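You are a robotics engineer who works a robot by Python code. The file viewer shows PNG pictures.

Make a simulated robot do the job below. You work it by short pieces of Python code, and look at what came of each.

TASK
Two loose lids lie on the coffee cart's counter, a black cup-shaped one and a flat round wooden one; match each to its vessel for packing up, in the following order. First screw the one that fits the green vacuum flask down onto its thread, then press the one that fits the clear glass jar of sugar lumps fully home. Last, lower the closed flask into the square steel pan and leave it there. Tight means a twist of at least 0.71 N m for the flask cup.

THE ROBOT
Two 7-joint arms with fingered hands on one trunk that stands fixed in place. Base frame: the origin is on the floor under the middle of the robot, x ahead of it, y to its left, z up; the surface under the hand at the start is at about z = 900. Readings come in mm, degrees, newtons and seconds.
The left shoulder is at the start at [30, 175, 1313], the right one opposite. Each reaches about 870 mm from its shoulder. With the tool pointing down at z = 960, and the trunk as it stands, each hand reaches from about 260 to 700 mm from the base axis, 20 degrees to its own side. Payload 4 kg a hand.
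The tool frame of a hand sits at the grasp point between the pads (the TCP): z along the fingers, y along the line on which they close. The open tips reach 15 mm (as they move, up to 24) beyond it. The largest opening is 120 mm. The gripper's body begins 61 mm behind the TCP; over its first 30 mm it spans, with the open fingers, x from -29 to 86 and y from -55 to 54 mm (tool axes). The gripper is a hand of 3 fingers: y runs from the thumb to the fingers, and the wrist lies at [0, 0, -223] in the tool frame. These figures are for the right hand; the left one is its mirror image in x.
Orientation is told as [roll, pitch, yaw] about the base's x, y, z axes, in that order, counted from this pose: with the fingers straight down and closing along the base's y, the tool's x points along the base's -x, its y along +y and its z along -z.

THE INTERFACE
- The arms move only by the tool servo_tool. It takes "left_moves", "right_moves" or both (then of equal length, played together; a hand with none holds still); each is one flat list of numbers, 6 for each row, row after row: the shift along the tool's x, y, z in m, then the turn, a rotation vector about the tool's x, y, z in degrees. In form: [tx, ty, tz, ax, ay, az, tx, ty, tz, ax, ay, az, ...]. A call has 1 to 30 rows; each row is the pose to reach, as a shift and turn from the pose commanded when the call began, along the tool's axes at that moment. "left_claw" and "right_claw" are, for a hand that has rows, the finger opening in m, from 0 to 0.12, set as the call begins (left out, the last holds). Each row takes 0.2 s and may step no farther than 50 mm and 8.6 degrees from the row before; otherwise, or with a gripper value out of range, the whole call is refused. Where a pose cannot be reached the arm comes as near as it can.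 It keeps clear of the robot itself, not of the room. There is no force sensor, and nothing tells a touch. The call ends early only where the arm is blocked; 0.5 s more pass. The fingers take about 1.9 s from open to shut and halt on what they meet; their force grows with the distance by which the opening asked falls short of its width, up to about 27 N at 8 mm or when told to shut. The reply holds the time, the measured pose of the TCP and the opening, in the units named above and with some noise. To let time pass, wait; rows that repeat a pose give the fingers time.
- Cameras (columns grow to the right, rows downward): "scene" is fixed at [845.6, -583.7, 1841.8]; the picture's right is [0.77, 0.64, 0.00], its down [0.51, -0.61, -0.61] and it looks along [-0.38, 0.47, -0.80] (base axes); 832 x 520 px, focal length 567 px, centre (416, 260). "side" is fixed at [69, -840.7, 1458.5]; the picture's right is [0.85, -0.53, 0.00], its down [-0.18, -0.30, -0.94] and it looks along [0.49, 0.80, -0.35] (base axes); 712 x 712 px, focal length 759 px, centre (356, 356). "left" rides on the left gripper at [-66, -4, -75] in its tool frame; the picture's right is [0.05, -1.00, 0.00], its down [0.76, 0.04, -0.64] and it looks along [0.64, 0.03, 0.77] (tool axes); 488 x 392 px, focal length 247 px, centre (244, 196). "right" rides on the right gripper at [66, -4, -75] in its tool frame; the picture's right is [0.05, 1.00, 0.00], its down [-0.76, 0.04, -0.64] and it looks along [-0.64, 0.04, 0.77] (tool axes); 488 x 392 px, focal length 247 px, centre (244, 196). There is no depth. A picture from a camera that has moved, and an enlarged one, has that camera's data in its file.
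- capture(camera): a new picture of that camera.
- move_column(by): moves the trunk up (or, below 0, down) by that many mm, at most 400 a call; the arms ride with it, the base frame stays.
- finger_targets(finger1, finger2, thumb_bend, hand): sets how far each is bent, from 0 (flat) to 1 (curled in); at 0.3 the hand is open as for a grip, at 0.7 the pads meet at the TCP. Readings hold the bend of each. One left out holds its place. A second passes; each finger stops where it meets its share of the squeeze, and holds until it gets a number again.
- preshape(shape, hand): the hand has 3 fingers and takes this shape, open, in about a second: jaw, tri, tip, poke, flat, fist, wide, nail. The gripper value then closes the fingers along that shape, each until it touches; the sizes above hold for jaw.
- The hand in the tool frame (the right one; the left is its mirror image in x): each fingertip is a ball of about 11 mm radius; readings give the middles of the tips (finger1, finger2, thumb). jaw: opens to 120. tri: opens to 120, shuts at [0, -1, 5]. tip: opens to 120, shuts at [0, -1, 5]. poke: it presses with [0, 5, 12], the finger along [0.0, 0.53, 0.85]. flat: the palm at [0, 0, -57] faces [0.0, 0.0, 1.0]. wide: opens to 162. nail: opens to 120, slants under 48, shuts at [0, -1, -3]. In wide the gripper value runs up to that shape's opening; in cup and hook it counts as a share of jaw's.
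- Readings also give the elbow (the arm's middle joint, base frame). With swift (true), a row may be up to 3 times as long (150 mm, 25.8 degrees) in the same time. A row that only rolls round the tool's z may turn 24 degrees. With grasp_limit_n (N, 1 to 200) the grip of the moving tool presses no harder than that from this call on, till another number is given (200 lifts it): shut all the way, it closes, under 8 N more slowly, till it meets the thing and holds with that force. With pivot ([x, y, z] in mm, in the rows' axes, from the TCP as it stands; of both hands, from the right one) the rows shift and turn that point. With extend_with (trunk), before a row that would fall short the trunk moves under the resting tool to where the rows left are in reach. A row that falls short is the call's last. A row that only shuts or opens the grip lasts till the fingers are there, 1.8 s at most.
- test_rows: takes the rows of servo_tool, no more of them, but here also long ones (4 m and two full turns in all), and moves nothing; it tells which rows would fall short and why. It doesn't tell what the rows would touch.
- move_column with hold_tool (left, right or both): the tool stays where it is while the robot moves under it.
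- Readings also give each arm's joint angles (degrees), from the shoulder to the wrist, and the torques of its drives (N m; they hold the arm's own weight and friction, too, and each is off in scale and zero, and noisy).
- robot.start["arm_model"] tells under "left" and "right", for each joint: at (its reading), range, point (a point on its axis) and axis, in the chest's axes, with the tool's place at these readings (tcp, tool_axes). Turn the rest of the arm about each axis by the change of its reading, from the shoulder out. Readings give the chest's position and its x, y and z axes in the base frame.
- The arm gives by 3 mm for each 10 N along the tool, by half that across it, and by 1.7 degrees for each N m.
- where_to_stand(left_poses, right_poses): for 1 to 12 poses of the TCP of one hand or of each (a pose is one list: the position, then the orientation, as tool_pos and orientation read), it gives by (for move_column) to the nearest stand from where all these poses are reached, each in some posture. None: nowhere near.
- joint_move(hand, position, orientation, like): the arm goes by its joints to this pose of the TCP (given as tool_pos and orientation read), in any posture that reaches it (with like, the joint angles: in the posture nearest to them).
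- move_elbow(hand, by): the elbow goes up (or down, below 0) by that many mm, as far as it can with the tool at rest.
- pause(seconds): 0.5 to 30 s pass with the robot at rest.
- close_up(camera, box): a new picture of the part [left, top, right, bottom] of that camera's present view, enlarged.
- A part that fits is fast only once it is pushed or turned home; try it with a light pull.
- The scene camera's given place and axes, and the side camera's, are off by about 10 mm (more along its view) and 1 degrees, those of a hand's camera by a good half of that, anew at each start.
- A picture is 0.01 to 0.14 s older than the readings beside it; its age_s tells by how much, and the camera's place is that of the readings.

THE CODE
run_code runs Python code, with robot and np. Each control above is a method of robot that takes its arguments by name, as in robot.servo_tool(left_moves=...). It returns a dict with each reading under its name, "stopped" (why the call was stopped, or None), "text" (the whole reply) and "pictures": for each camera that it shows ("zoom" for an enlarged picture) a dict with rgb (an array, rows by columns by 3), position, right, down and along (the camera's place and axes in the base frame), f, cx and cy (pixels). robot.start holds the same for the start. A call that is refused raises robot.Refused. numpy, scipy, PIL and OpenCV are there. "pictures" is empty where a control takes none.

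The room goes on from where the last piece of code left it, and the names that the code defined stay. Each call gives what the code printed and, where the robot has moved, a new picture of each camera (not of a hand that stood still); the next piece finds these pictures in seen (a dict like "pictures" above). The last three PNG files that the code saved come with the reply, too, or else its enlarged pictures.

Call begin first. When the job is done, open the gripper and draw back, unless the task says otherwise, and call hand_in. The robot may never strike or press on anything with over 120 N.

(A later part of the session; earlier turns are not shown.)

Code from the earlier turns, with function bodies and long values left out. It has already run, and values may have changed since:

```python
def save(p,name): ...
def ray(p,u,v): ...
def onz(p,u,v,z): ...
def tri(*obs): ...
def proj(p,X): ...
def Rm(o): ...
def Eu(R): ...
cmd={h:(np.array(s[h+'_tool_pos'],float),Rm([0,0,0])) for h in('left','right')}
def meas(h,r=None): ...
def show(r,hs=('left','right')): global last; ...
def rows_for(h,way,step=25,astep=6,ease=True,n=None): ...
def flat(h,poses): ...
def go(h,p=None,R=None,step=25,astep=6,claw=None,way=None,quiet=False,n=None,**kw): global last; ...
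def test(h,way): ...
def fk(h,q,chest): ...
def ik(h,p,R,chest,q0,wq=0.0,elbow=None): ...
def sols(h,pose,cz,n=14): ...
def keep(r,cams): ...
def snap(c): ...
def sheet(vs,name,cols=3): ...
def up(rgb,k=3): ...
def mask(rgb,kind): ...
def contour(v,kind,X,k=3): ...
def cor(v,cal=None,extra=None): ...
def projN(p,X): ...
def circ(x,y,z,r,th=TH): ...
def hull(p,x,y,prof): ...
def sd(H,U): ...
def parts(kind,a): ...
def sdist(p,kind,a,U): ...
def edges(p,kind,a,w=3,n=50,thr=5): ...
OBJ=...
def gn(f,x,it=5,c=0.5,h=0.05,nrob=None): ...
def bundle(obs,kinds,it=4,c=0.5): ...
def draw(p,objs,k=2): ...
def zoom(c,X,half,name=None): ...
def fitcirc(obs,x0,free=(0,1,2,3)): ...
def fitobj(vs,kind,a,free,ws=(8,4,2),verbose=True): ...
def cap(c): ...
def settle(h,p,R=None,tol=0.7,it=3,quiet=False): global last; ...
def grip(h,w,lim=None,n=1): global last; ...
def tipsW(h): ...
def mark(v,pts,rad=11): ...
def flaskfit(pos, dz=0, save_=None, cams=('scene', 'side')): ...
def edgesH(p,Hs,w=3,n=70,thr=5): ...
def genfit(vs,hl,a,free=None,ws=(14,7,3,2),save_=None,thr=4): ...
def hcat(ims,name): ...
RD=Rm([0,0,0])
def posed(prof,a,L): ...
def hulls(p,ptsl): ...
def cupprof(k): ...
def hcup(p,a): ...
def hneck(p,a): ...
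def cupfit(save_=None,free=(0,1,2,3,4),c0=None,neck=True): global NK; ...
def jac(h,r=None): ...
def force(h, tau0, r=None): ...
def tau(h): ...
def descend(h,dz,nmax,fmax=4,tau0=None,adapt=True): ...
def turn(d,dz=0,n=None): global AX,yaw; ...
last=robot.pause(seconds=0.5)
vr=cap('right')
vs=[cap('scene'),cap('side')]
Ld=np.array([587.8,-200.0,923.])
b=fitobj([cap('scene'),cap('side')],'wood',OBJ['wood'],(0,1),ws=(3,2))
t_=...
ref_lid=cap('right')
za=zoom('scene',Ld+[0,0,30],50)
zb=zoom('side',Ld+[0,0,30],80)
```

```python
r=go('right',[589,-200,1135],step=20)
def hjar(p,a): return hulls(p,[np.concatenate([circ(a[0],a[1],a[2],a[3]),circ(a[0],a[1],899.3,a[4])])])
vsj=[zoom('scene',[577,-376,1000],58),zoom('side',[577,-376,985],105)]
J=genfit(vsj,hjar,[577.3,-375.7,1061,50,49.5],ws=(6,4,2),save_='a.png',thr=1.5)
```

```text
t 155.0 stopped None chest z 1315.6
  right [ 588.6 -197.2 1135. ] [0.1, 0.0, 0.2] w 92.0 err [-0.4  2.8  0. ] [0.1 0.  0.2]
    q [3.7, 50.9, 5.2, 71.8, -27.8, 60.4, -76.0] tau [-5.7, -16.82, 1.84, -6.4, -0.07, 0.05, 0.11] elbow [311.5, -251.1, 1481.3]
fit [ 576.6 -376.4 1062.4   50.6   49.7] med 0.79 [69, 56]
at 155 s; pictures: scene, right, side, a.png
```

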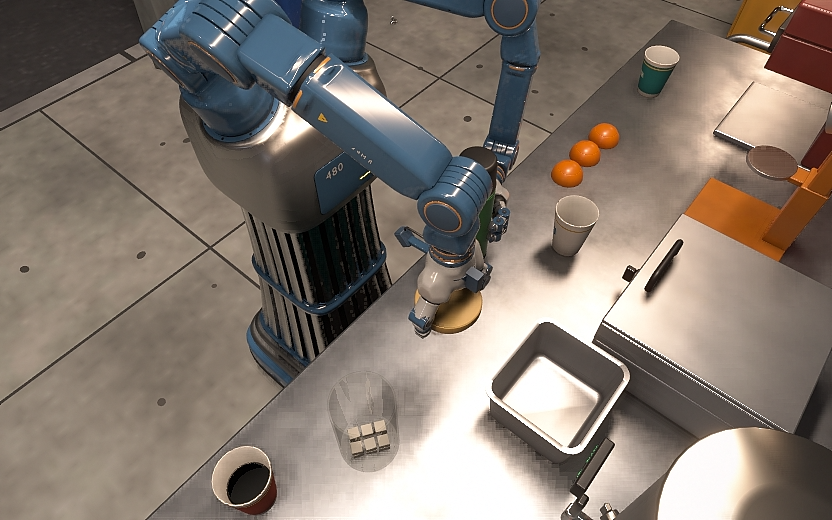

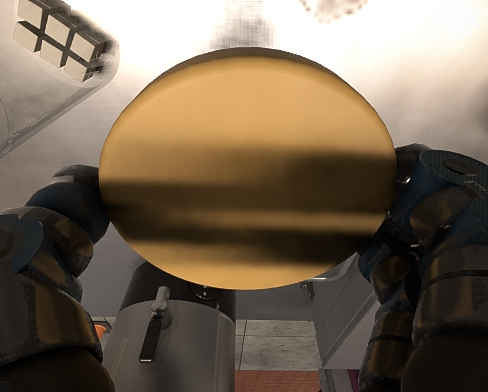

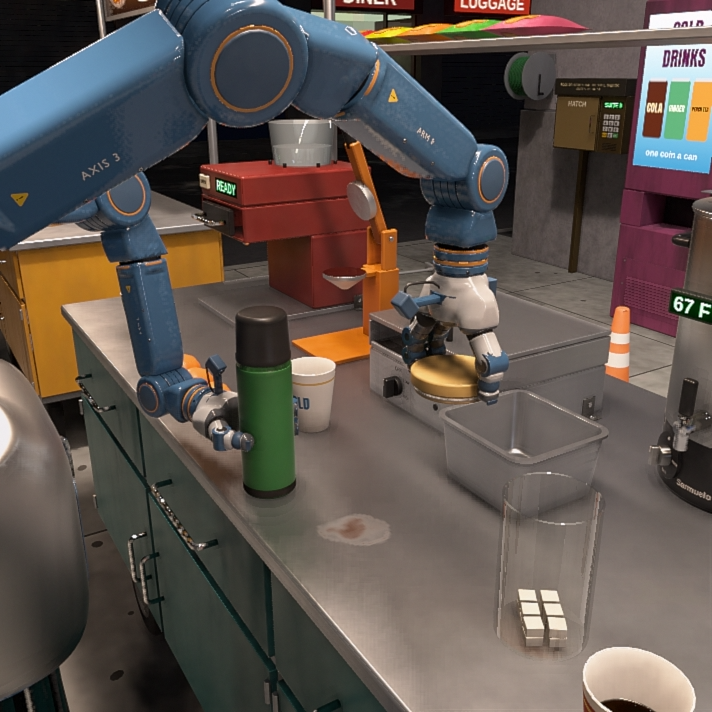

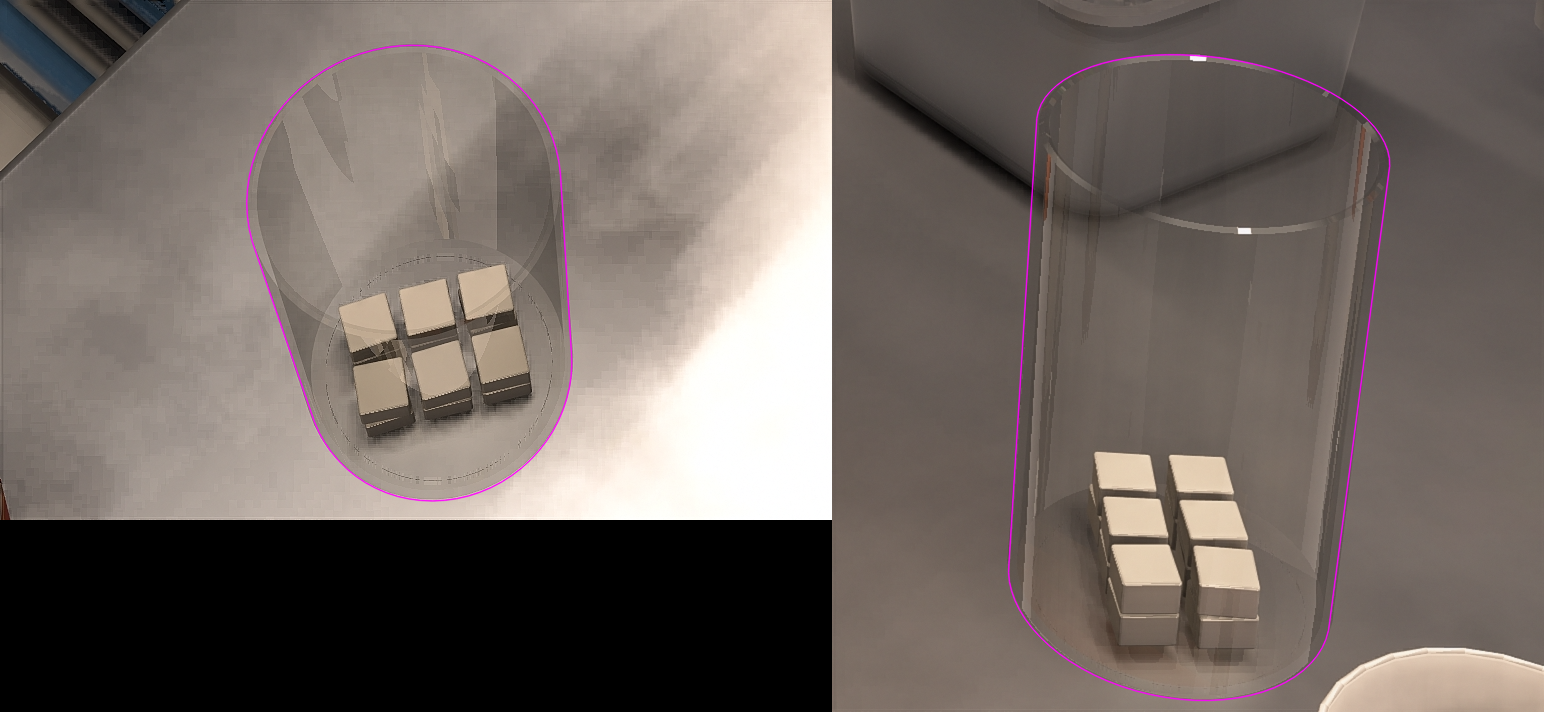

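```python
r=go('right',way=[([576.6,-376.4,1135],RD),([576.6,-376.4,1096],RD)],step=16)
LID=[[(0,48.7),(-1.5,50.2),(-14,50.2),(-15,49.4)]]
def hlid(p,a): return hulls(p,posed(LID,a,57.3))
def hrim(p,a): return hulls(p,[np.concatenate([circ(a[0],a[1],a[2],a[3]),circ(a[0],a[1],a[2]-100,a[3]-0.3)])])
def lidfit(save_=None,z0=None,free=(0,1,2,3,4)):
    p,R=meas('right'); c=np.r_[cmd['right'][0][:2],p[2]+2] if z0 is None else np.r_[J[:2],z0]
    vs=[zoom('scene',[576.6,-376.4,1065],48),zoom('side',[576.6,-376.4,1070],70)]
    a=genfit(vs,hlid,np.r_[c,0,0],free=free,ws=(12,6,3,2),save_=save_,thr=6)
    print('lid-jar',(a[:3]-J[:3]).round(1),'lid-tool',(a[:3]-p).round(1))
    return a,vs
a,vs=lidfit('a.png'); hcat([v['rgb'] for v in vs],'b.png')
```

```text
t 158.5 stopped None chest z 1315.6
  right [ 576.2 -377.  1094.1] [0.1, 0.0, 0.2] w 92.0 err [-0.4 -0.6 -1.9] [0.1 0.  0.2]
    q [22.0, 52.5, 5.2, 63.7, -26.8, 60.0, -96.4] tau [-5.73, -18.8, 1.8, -6.25, -0.11, -0.2, 0.13] elbow [295.4, -331.4, 1444.6]
fit [ 575.1 -377.1 1096.2   -1.2   -0.2] med 0.4 [35, 43]
lid-jar [-1.5 -0.7 33.9] lid-tool [-1.1 -0.1  2.1]
at 158 s; pictures: scene, right, left, side, a.png, b.png
```

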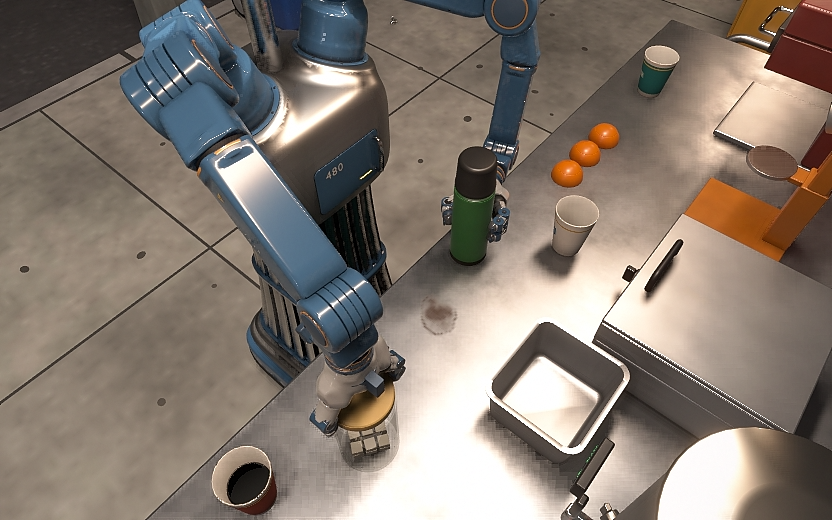

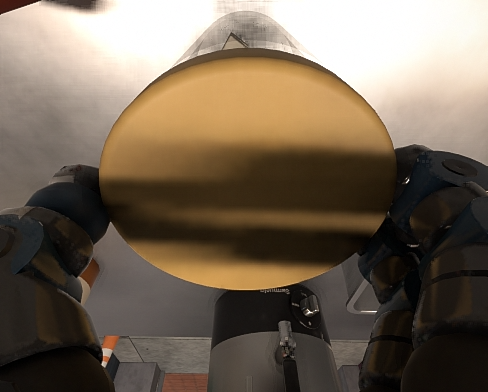

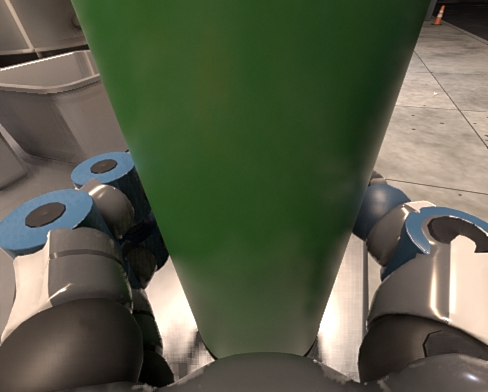

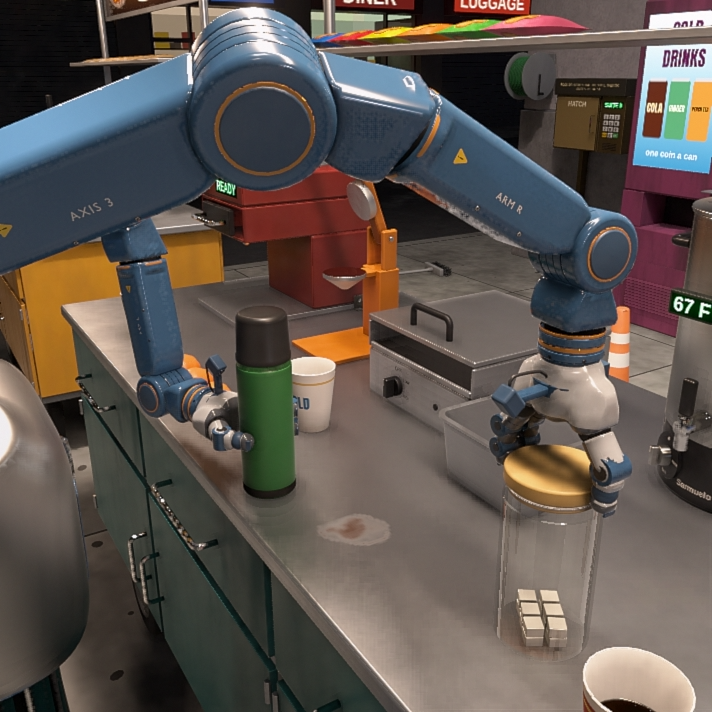

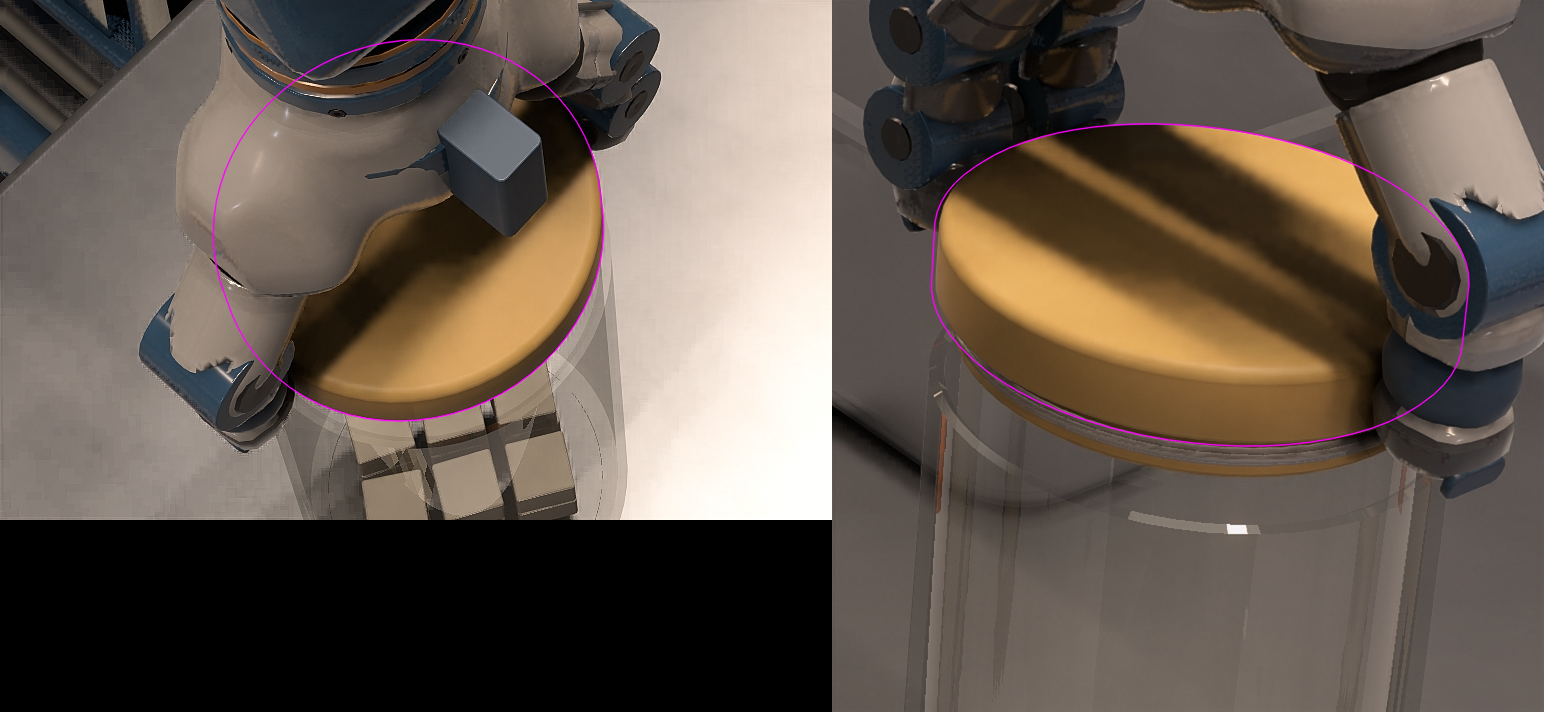

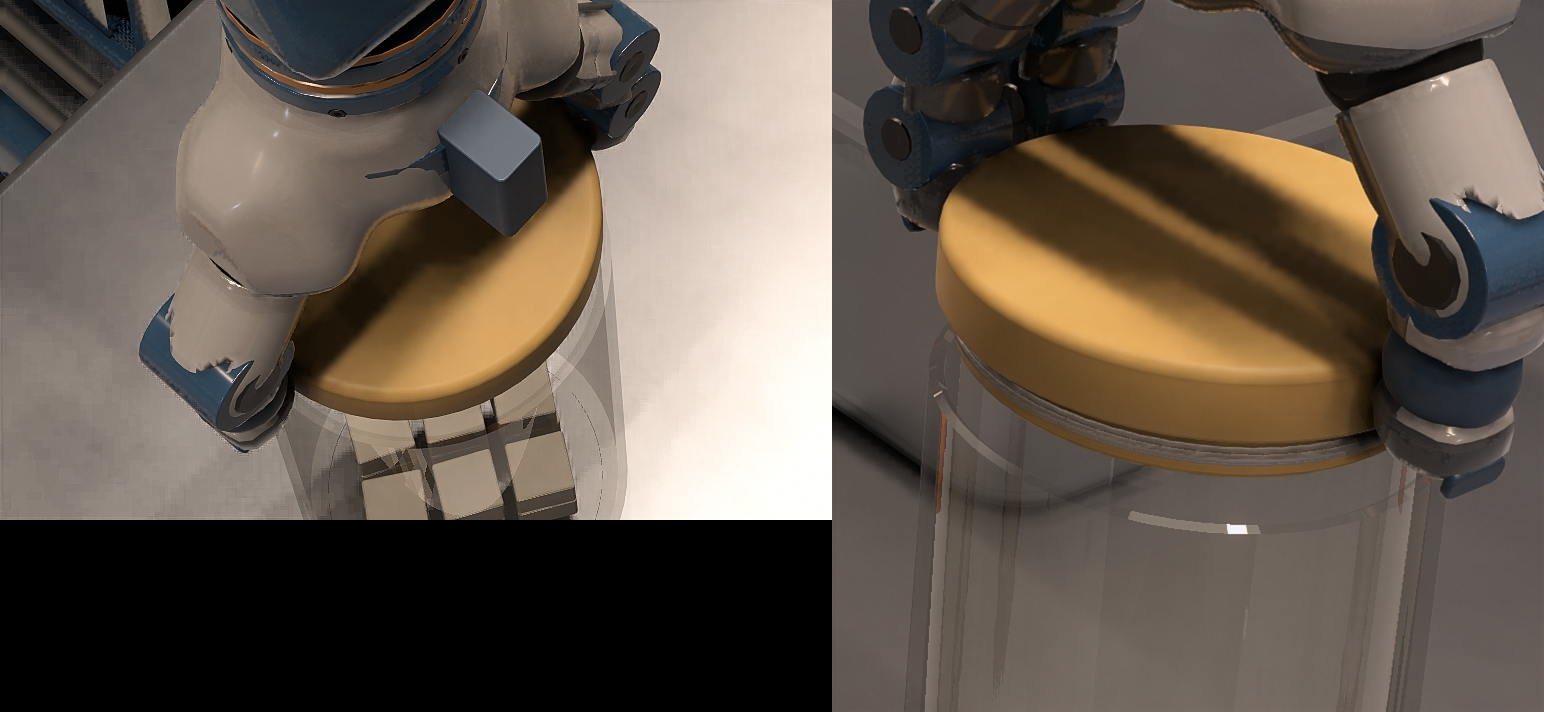

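```python
def hlid2(p,a):
    r=a[5]; return hulls(p,posed([[(0,r-1.5),(-1.5,r),(-14,r),(-15,r-.8)]],a,57.3))
print('fixed cams, level:'); genfit(vs,hlid2,np.r_[a[:3],0,0,50.],free=(0,1,2,5),ws=(6,3,2),thr=6)
print('hand cam ref'); genfit([ref_lid],hlid2,[587,-200,923.5,0,0,50.2],free=(0,1,2,3,4),ws=(10,5,3,2),thr=5)
vr=cap('right'); print('hand cam now',meas('right')[0]); genfit([vr],hlid2,[576,-377,1096,0,0,50.2],free=(0,1,2,3,4),ws=(10,5,3,2),thr=5,save_='c.png')
r=go('right',cmd['right'][0]+[1.0,0.3,-6],step=3)
a,vs=lidfit(); genfit(vs,hlid2,np.r_[a[:3],0,0,50.],free=(0,1,2,5),ws=(6,3,2),thr=6); hcat([v['rgb'] for v in vs],'b.png')
```

```text
fixed cams, level:
fit [ 575.1 -377.  1096.5    0.     0.    50.3] med 0.38 [34, 28]
hand cam ref
fit [ 586.4 -196.9  925.4   -0.1    0.6   50.2] med 0.21 [63]
hand cam now [ 576.2 -377.  1094.1]
fit [ 574.6 -374.6 1099.3   -0.3    0.2   50.2] med 0.23 [65]
t 159.3 stopped None chest z 1315.6
  right [ 576.4 -375.6 1089.4] [0.1, 0.0, 0.2] w 92.0 err [-1.2  0.5 -0.6] [0.1 0.  0.2]
    q [21.9, 52.9, 5.1, 63.9, -26.9, 59.4, -96.2] tau [-5.47, -19.61, 1.78, -5.76, -0.14, -0.21, 0.14] elbow [300.2, -331.6, 1437.8]
fit [ 576.  -374.9 1091.5   -1.2   -0.3] med 0.36 [33, 41]
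lid-jar [-0.5  1.4 29.1] lid-tool [-0.4  0.7  2.1]
fit [ 576.  -374.8 1091.6    0.     0.    50.3] med 0.23 [31, 26]
at 159 s; pictures: scene, right, side, c.png, b.png
```

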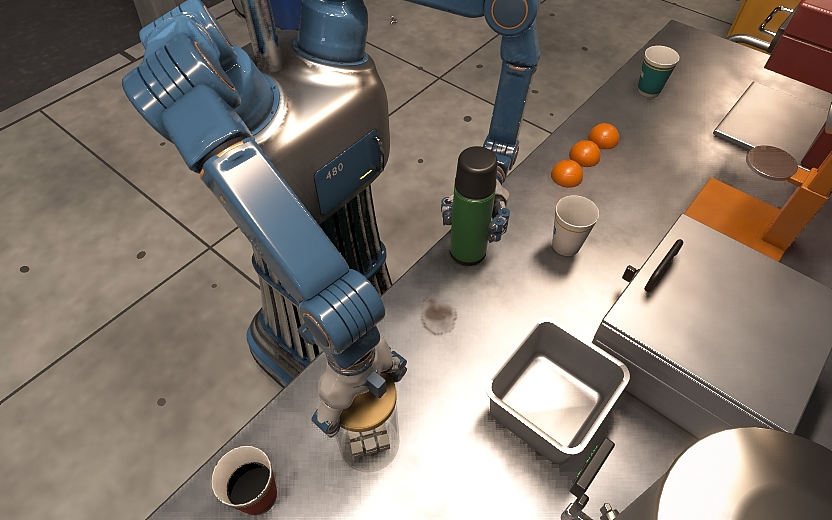

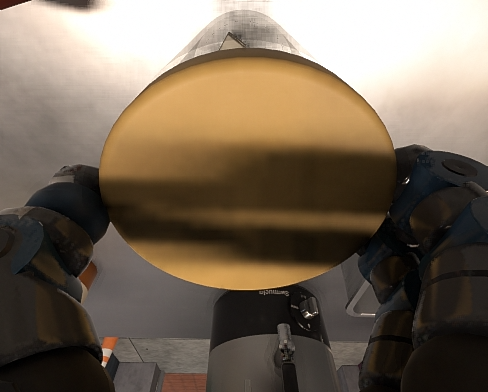

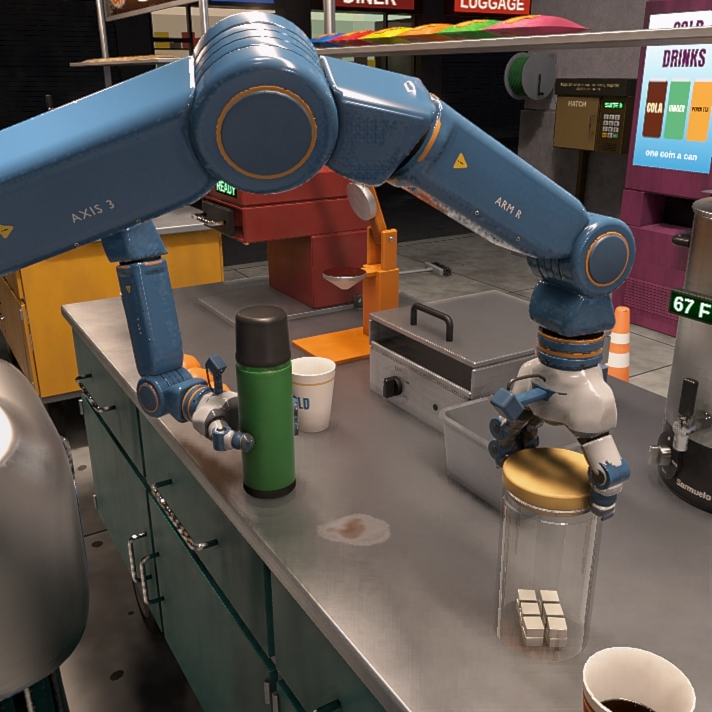

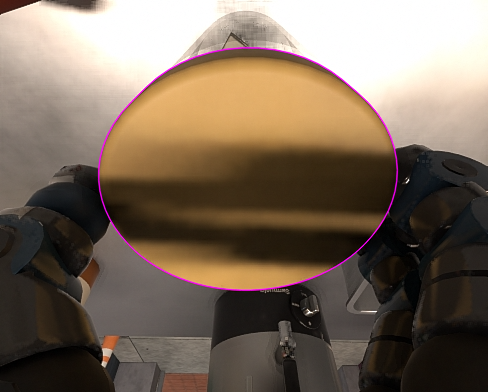

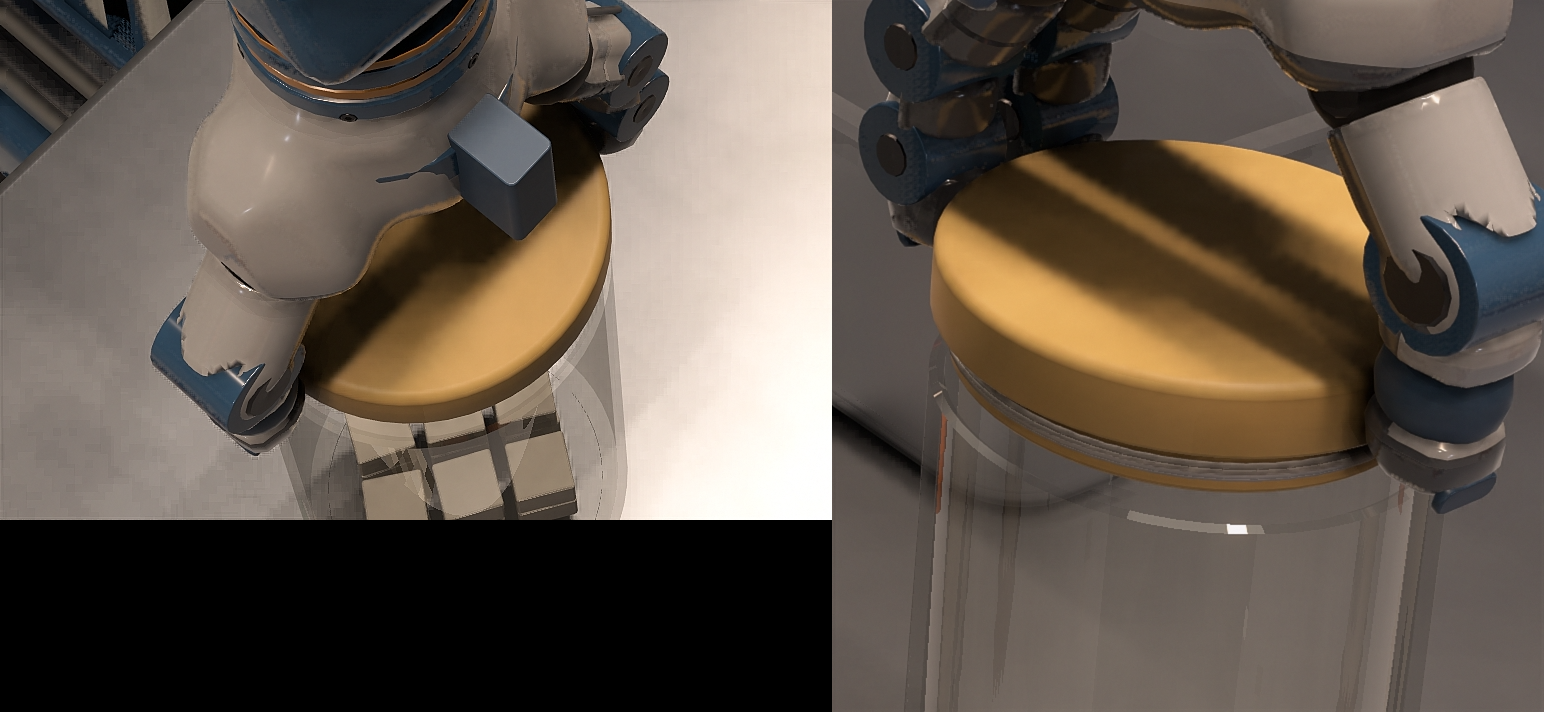

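```python
r=go('right',cmd['right'][0]+[0.0,-0.7,-1.5],quiet=True)
a,vs=lidfit(free=(0,1,2))
tau0=descend('right',1.5,12,fmax=4)
a,vs=lidfit(); hcat([v['rgb'] for v in vs],'b.png')
```

```text
fit [ 576.  -375.  1091.2    0.     0. ] med 0.24 [32, 27]
lid-jar [-0.6  1.4 28.8] lid-tool [-0.9  0.7  2.3]
1087.0 [ 577.4 -375.4 1088.3] ez 1.3 F [-0.4 -0.   0.4] [ -5.16 -18.65   2.09  -6.23  -0.06   0.01   0.08]
1085.5 [ 577.  -376.3 1086.3] ez 0.8 F [-0.2 -0.4 -0.4] [ -5.16 -18.87   1.4   -5.6   -0.13  -0.17   0.16]
1084.0 [ 576.4 -375.5 1084.8] ez 0.8 F [0.2 0.3 0. ] [ -5.53 -18.88   1.88  -5.59  -0.11  -0.21   0.16]
1082.5 [ 576.1 -376.3 1082. ] ez -0.5 F [ 0.2 -0.1  0.4] [ -5.38 -18.74   1.91  -6.37  -0.07  -0.09   0.13]
1081.0 [ 576.  -376.5 1082.9] ez 1.9 F [ 0.1 -0.2 -0.7] [ -5.18 -18.45   1.63  -5.99  -0.08  -0.15   0.1 ]
1079.5 [ 578.  -376.9 1080.2] ez 0.7 F [ 0.2  0.3 -0.3] [ -5.5  -18.47   1.94  -5.72  -0.13  -0.19   0.14]
1078.0 [ 577.2 -376.9 1078.8] ez 0.8 F [-0.2 -0.2  0.4] [ -4.95 -18.61   2.22  -6.32  -0.09  -0.04   0.03]
1076.5 [ 576.5 -374.4 1075.7] ez -0.8 F [-0.1 -0.1  0.1] [ -5.41 -18.89   1.6   -5.8   -0.17  -0.17   0.18]
1075.0 [ 578.1 -376.7 1075.6] ez 0.6 F [-0.5 -0.2  0.2] [ -5.06 -18.66   1.65  -6.17  -0.05   0.01   0.02]
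1073.5 [ 576.4 -374.8 1074.6] ez 1.1 F [ 0.5  0.6 -1.2] [ -5.23 -17.89   2.19  -5.83   0.07  -0.15   0.08]
1072.0 [ 576.5 -374.7 1074.4] ez 2.4 F [ 0.1 -0.5 -2.9] [ -4.35 -17.34   1.45  -4.9   -0.16  -0.27   0.07]
1070.5 [ 576.1 -374.5 1074.2] ez 3.7 F [-1.7  0.6 -3.7] [ -4.72 -16.4    1.08  -3.72  -0.1    0.11   0.25]
fit [ 577.2 -375.1 1076.9   -0.7   -0.8] med 0.6 [27, 49]
lid-jar [ 0.7  1.2 14.6] lid-tool [ 1.1 -0.6  2.7]
at 166 s; pictures: scene, right, left, side, b.png
```

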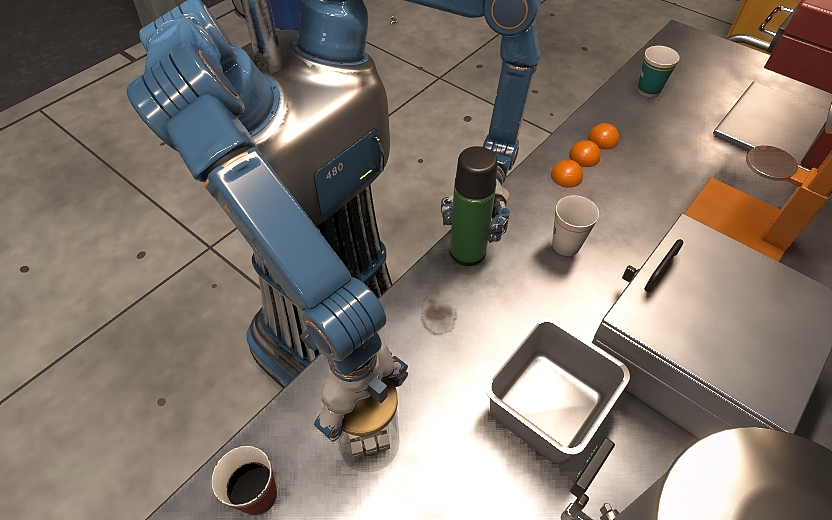

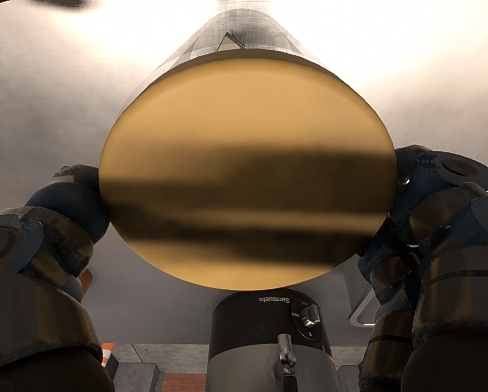

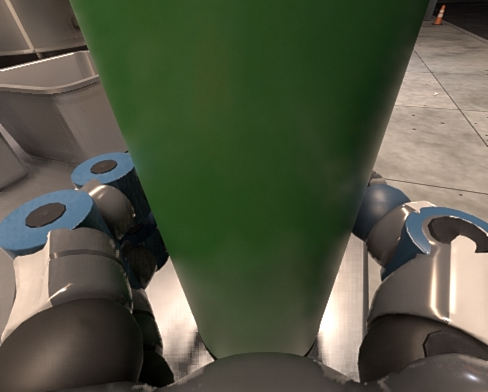

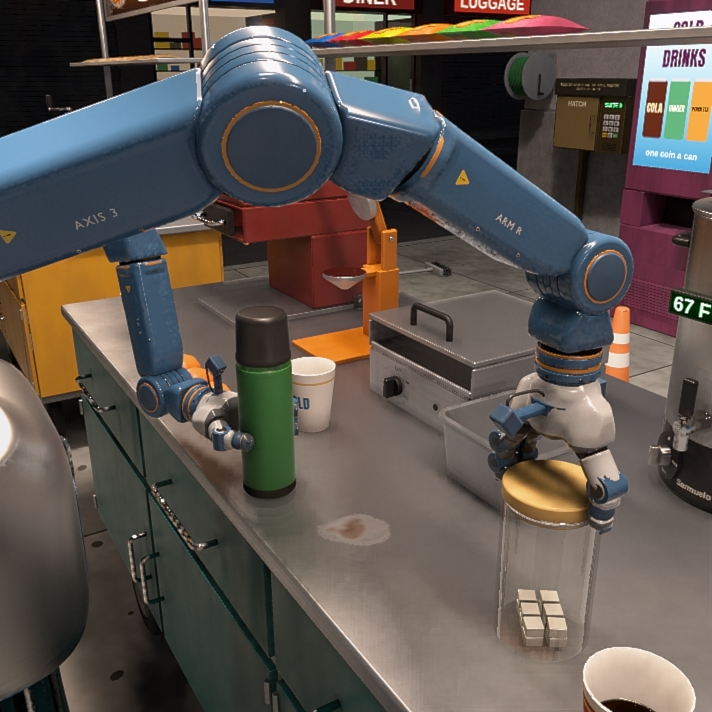

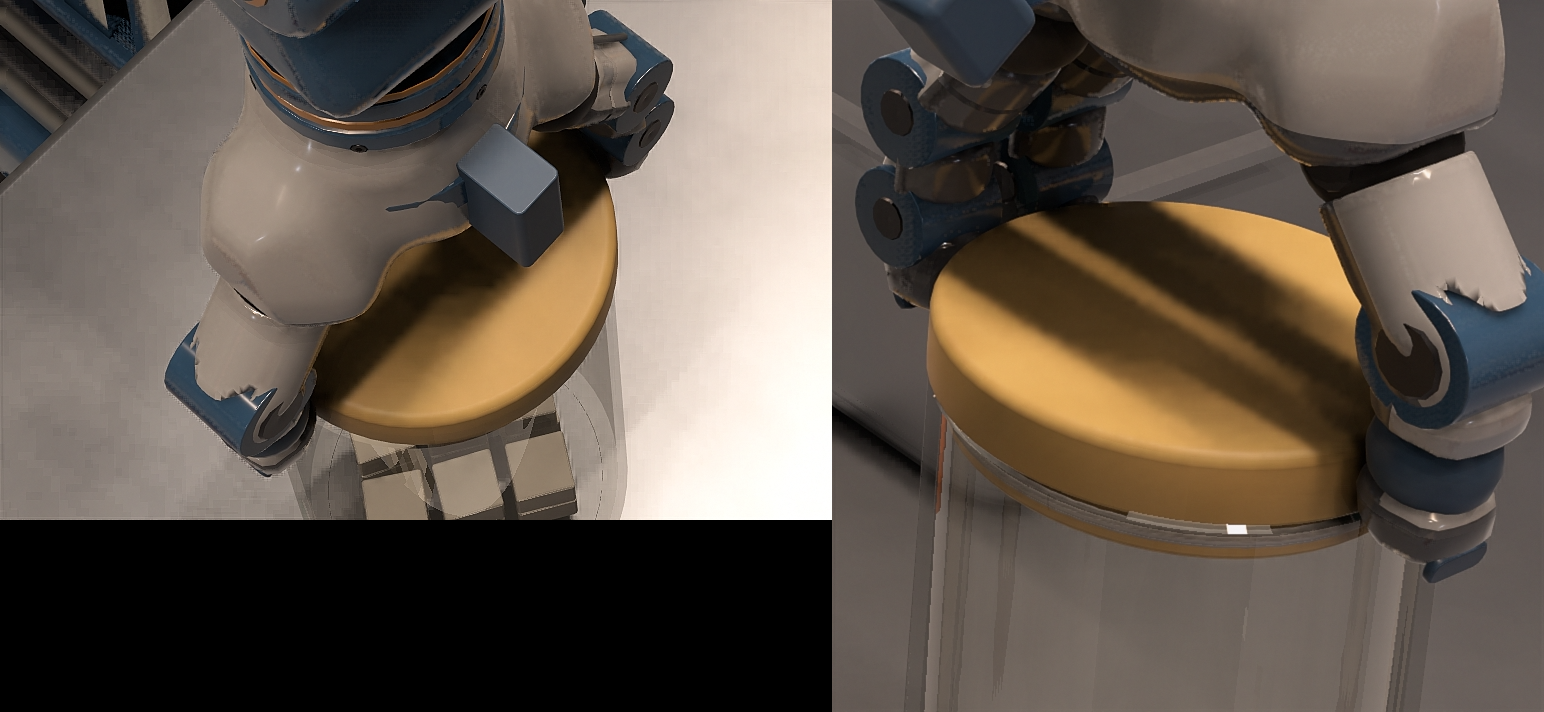

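```python
r=go('right',[*cmd['right'][0][:2],1073.5],quiet=True)
grip('right',120)
r=go('right',[577,-375.5,1125],step=10)
grip('right',0,200); show(last,('right',))
def jarzoom(name):
    vs=[zoom('scene',[576.6,-376.4,1065],48),zoom('side',[576.6,-376.4,1070],62)]
    a=genfit(vs,hlid,np.r_[577,-375.5,1076.5,0,0],ws=(10,6,3,2),thr=6); hcat([v['rgb'] for v in vs],name); return a,vs
a_before,v_before=jarzoom('b.png')
```

```text
grip right w 119.0 bend [0.3, 0.28, 0.3] tips [[15.2, 70.7, 3.8], [-14.8, 71.0, 4.9], [-0.7, -71.7, 3.3]] None
t 169.2 stopped None chest z 1315.6
  right [ 575.6 -373.3 1127. ] [0.1, -0.1, 0.1] w 119.0 err [-1.4  2.2  2. ] [ 0.1 -0.1  0.1]
    q [20.8, 49.3, 5.6, 64.3, -26.3, 62.8, -96.1] tau [-4.85, -17.45, 2.27, -6.71, -0.09, 0.02, 0.14] elbow [289.5, -327.8, 1461.4]
grip right w 0.0 bend [0.74, 0.74, 0.7] tips [[16.4, 2.5, 3.8], [-16.3, 3.2, 5.2], [-0.2, -5.0, -0.5]] None
t 174.3 stopped None chest z 1315.6
  right [ 575.  -374.4 1126.9] [0.1, 0.0, 0.1] w 0.0 err [-2.   1.1  1.9] [0.1 0.  0.1]
    q [20.8, 49.3, 5.6, 64.3, -26.3, 62.8, -96.2] tau [-5.31, -18.14, 1.94, -6.35, -0.13, -0.09, 0.11] elbow [289.5, -327.8, 1461.4]
fit [ 576.9 -375.2 1076.9   -0.8   -0.8] med 0.74 [31, 65]
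at 175 s; pictures: scene, right, left, side, b.png
```

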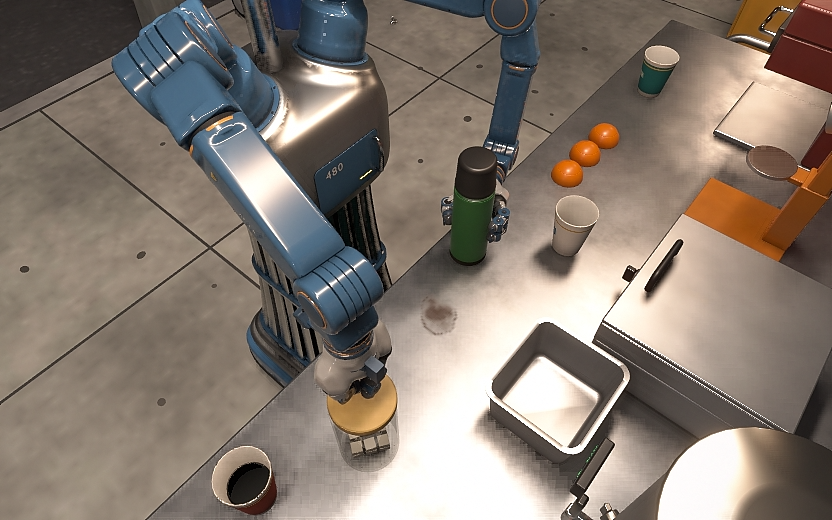

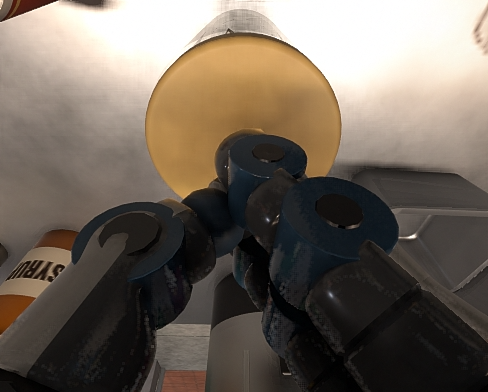

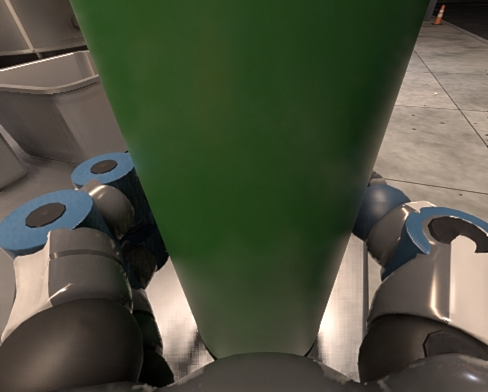

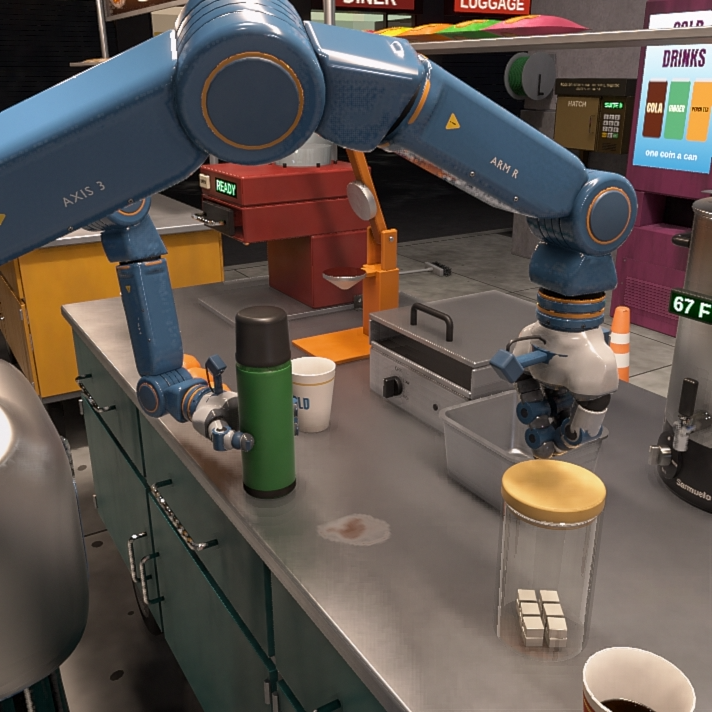

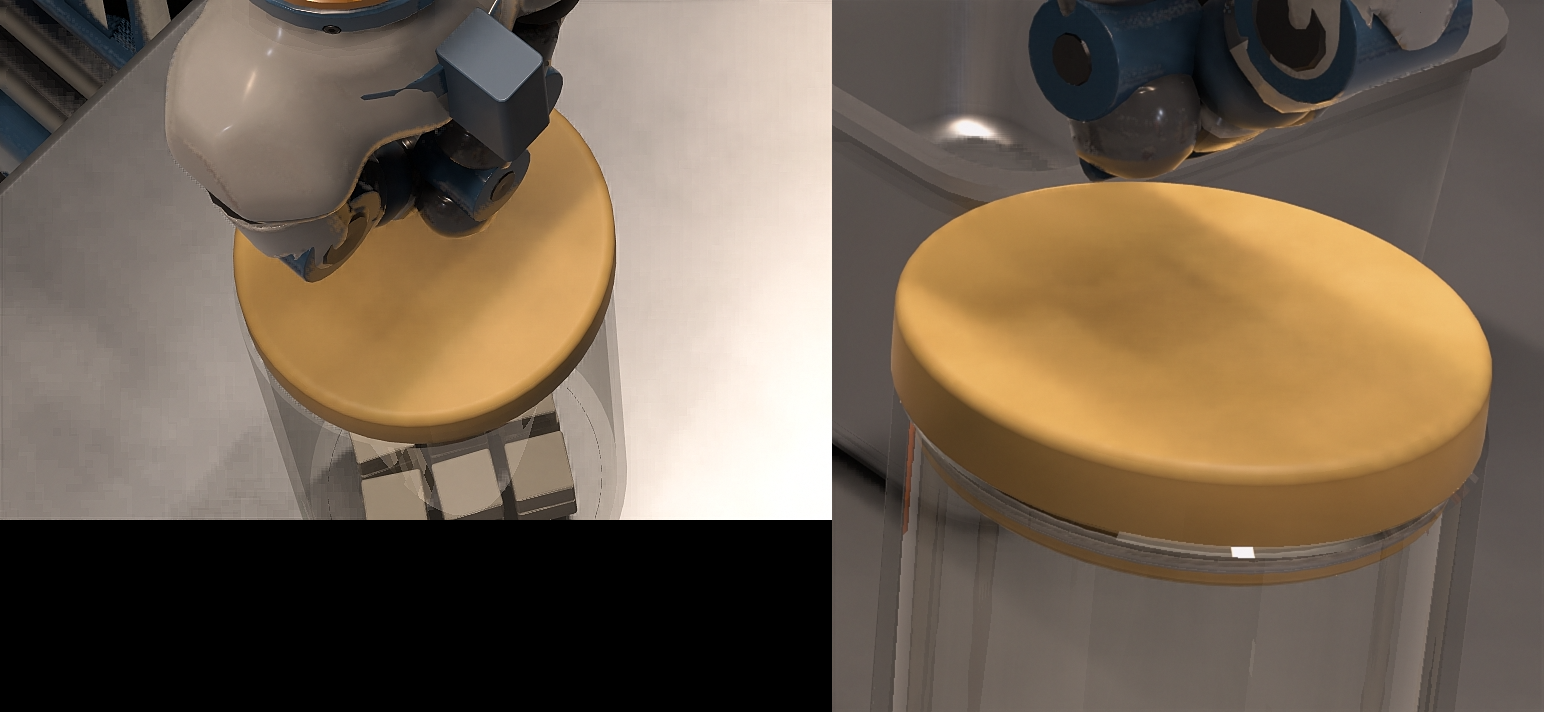

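```python
r=go('right',[577,-376.3,1102],step=8,quiet=True)
T0=[]
for i in range(3): last=robot.pause(seconds=0.5); T0.append(tau('right'))
tau0=np.mean(T0,0)
def lidedge():
    v=zoom('side',[576.6,-376.4,1070],62); col=v['rgb'][470:620,400:420].astype(float).mean(1)
    wood=(col[:,0]-col[:,2])>0.42*col[:,0]
    k=np.argmax(~wood); return 470+k,v
strip=[]
for i in range(14):
    r=go('right',cmd['right'][0]-[0,0,2],quiet=True); f=force('right',tau0); p=meas('right')[0]; k,v=lidedge(); strip.append(v['rgb'][480:620,330:490])
    print(round(cmd['right'][0][2],1),p,'ez',round(p[2]-cmd['right'][0][2],1),'F',f.round(1),'edge',k,r['right_fingertips'],r['stopped'])
    if r['stopped'] or f[2]<-40 or p[2]-cmd['right'][0][2]>14: break
hcat(strip,'a.png'); a,vs=jarzoom('b.png')
```

```text
1100.0 [ 575.7 -374.9 1100. ] ez 0.0 F [-0.1  0.   0.6] edge 546 [[17.0, 3.6, 5.3], [-17.0, 4.8, 4.9], [0.0, -6.4, 2.9]] None
1098.0 [ 575.3 -374.4 1100.1] ez 2.1 F [ 0.6 -0.1  0.1] edge 546 [[17.0, 3.6, 5.3], [-17.0, 4.8, 4.9], [0.0, -6.4, 2.9]] None
1096.0 [ 574.8 -375.3 1097.5] ez 1.5 F [ 0.  -0.3 -0.6] edge 546 [[17.0, 3.6, 5.3], [-16.5, 4.5, 5.9], [0.0, -6.4, 2.9]] None
1094.0 [ 575.1 -375.1 1097.3] ez 3.3 F [ 1.1 -0.1 -4.8] edge 546 [[17.0, 3.6, 5.3], [-16.5, 4.5, 5.9], [0.0, -6.4, 2.9]] None
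1092.0 [ 575.1 -375.1 1097.1] ez 5.1 F [ 0.4 -0.8 -6.7] edge 547 [[17.0, 3.6, 5.3], [-16.5, 4.5, 5.9], [0.0, -6.4, 2.9]] None
1090.0 [ 575.3 -374.8 1097. ] ez 7.0 F [ 0.9 -0.7 -9.8] edge 546 [[17.3, 3.1, 5.5], [-15.9, 4.5, 6.3], [-0.5, -7.0, 3.0]] None
1088.0 [ 576.6 -375.  1097. ] ez 9.0 F [  1.5  -0.5 -13.9] edge 546 [[17.3, 3.1, 5.5], [-15.9, 4.5, 6.3], [-0.5, -7.0, 3.0]] None
1086.0 [ 576.6 -374.9 1097. ] ez 11.0 F [  2.   -0.2 -17.5] edge 546 [[17.3, 3.1, 5.5], [-15.9, 4.5, 6.3], [-0.5, -7.0, 3.0]] None
1084.0 [ 576.7 -375.  1096.9] ez 12.9 F [  2.5  -0.3 -20.9] edge 546 [[17.3, 3.1, 5.5], [-15.9, 4.5, 6.3], [0.1, -6.5, 2.8]] None
1082.0 [ 576.6 -375.  1096.9] ez 14.9 F [  0.6  -0.5 -22.6] edge 546 [[17.3, 3.1, 5.5], [-15.9, 4.5, 6.3], [0.1, -6.5, 2.8]] None
fit [ 577.2 -375.3 1076.9   -1.    -1. ] med 0.61 [34, 48]
at 186 s; pictures: scene, right, left, side, a.png, b.png
```

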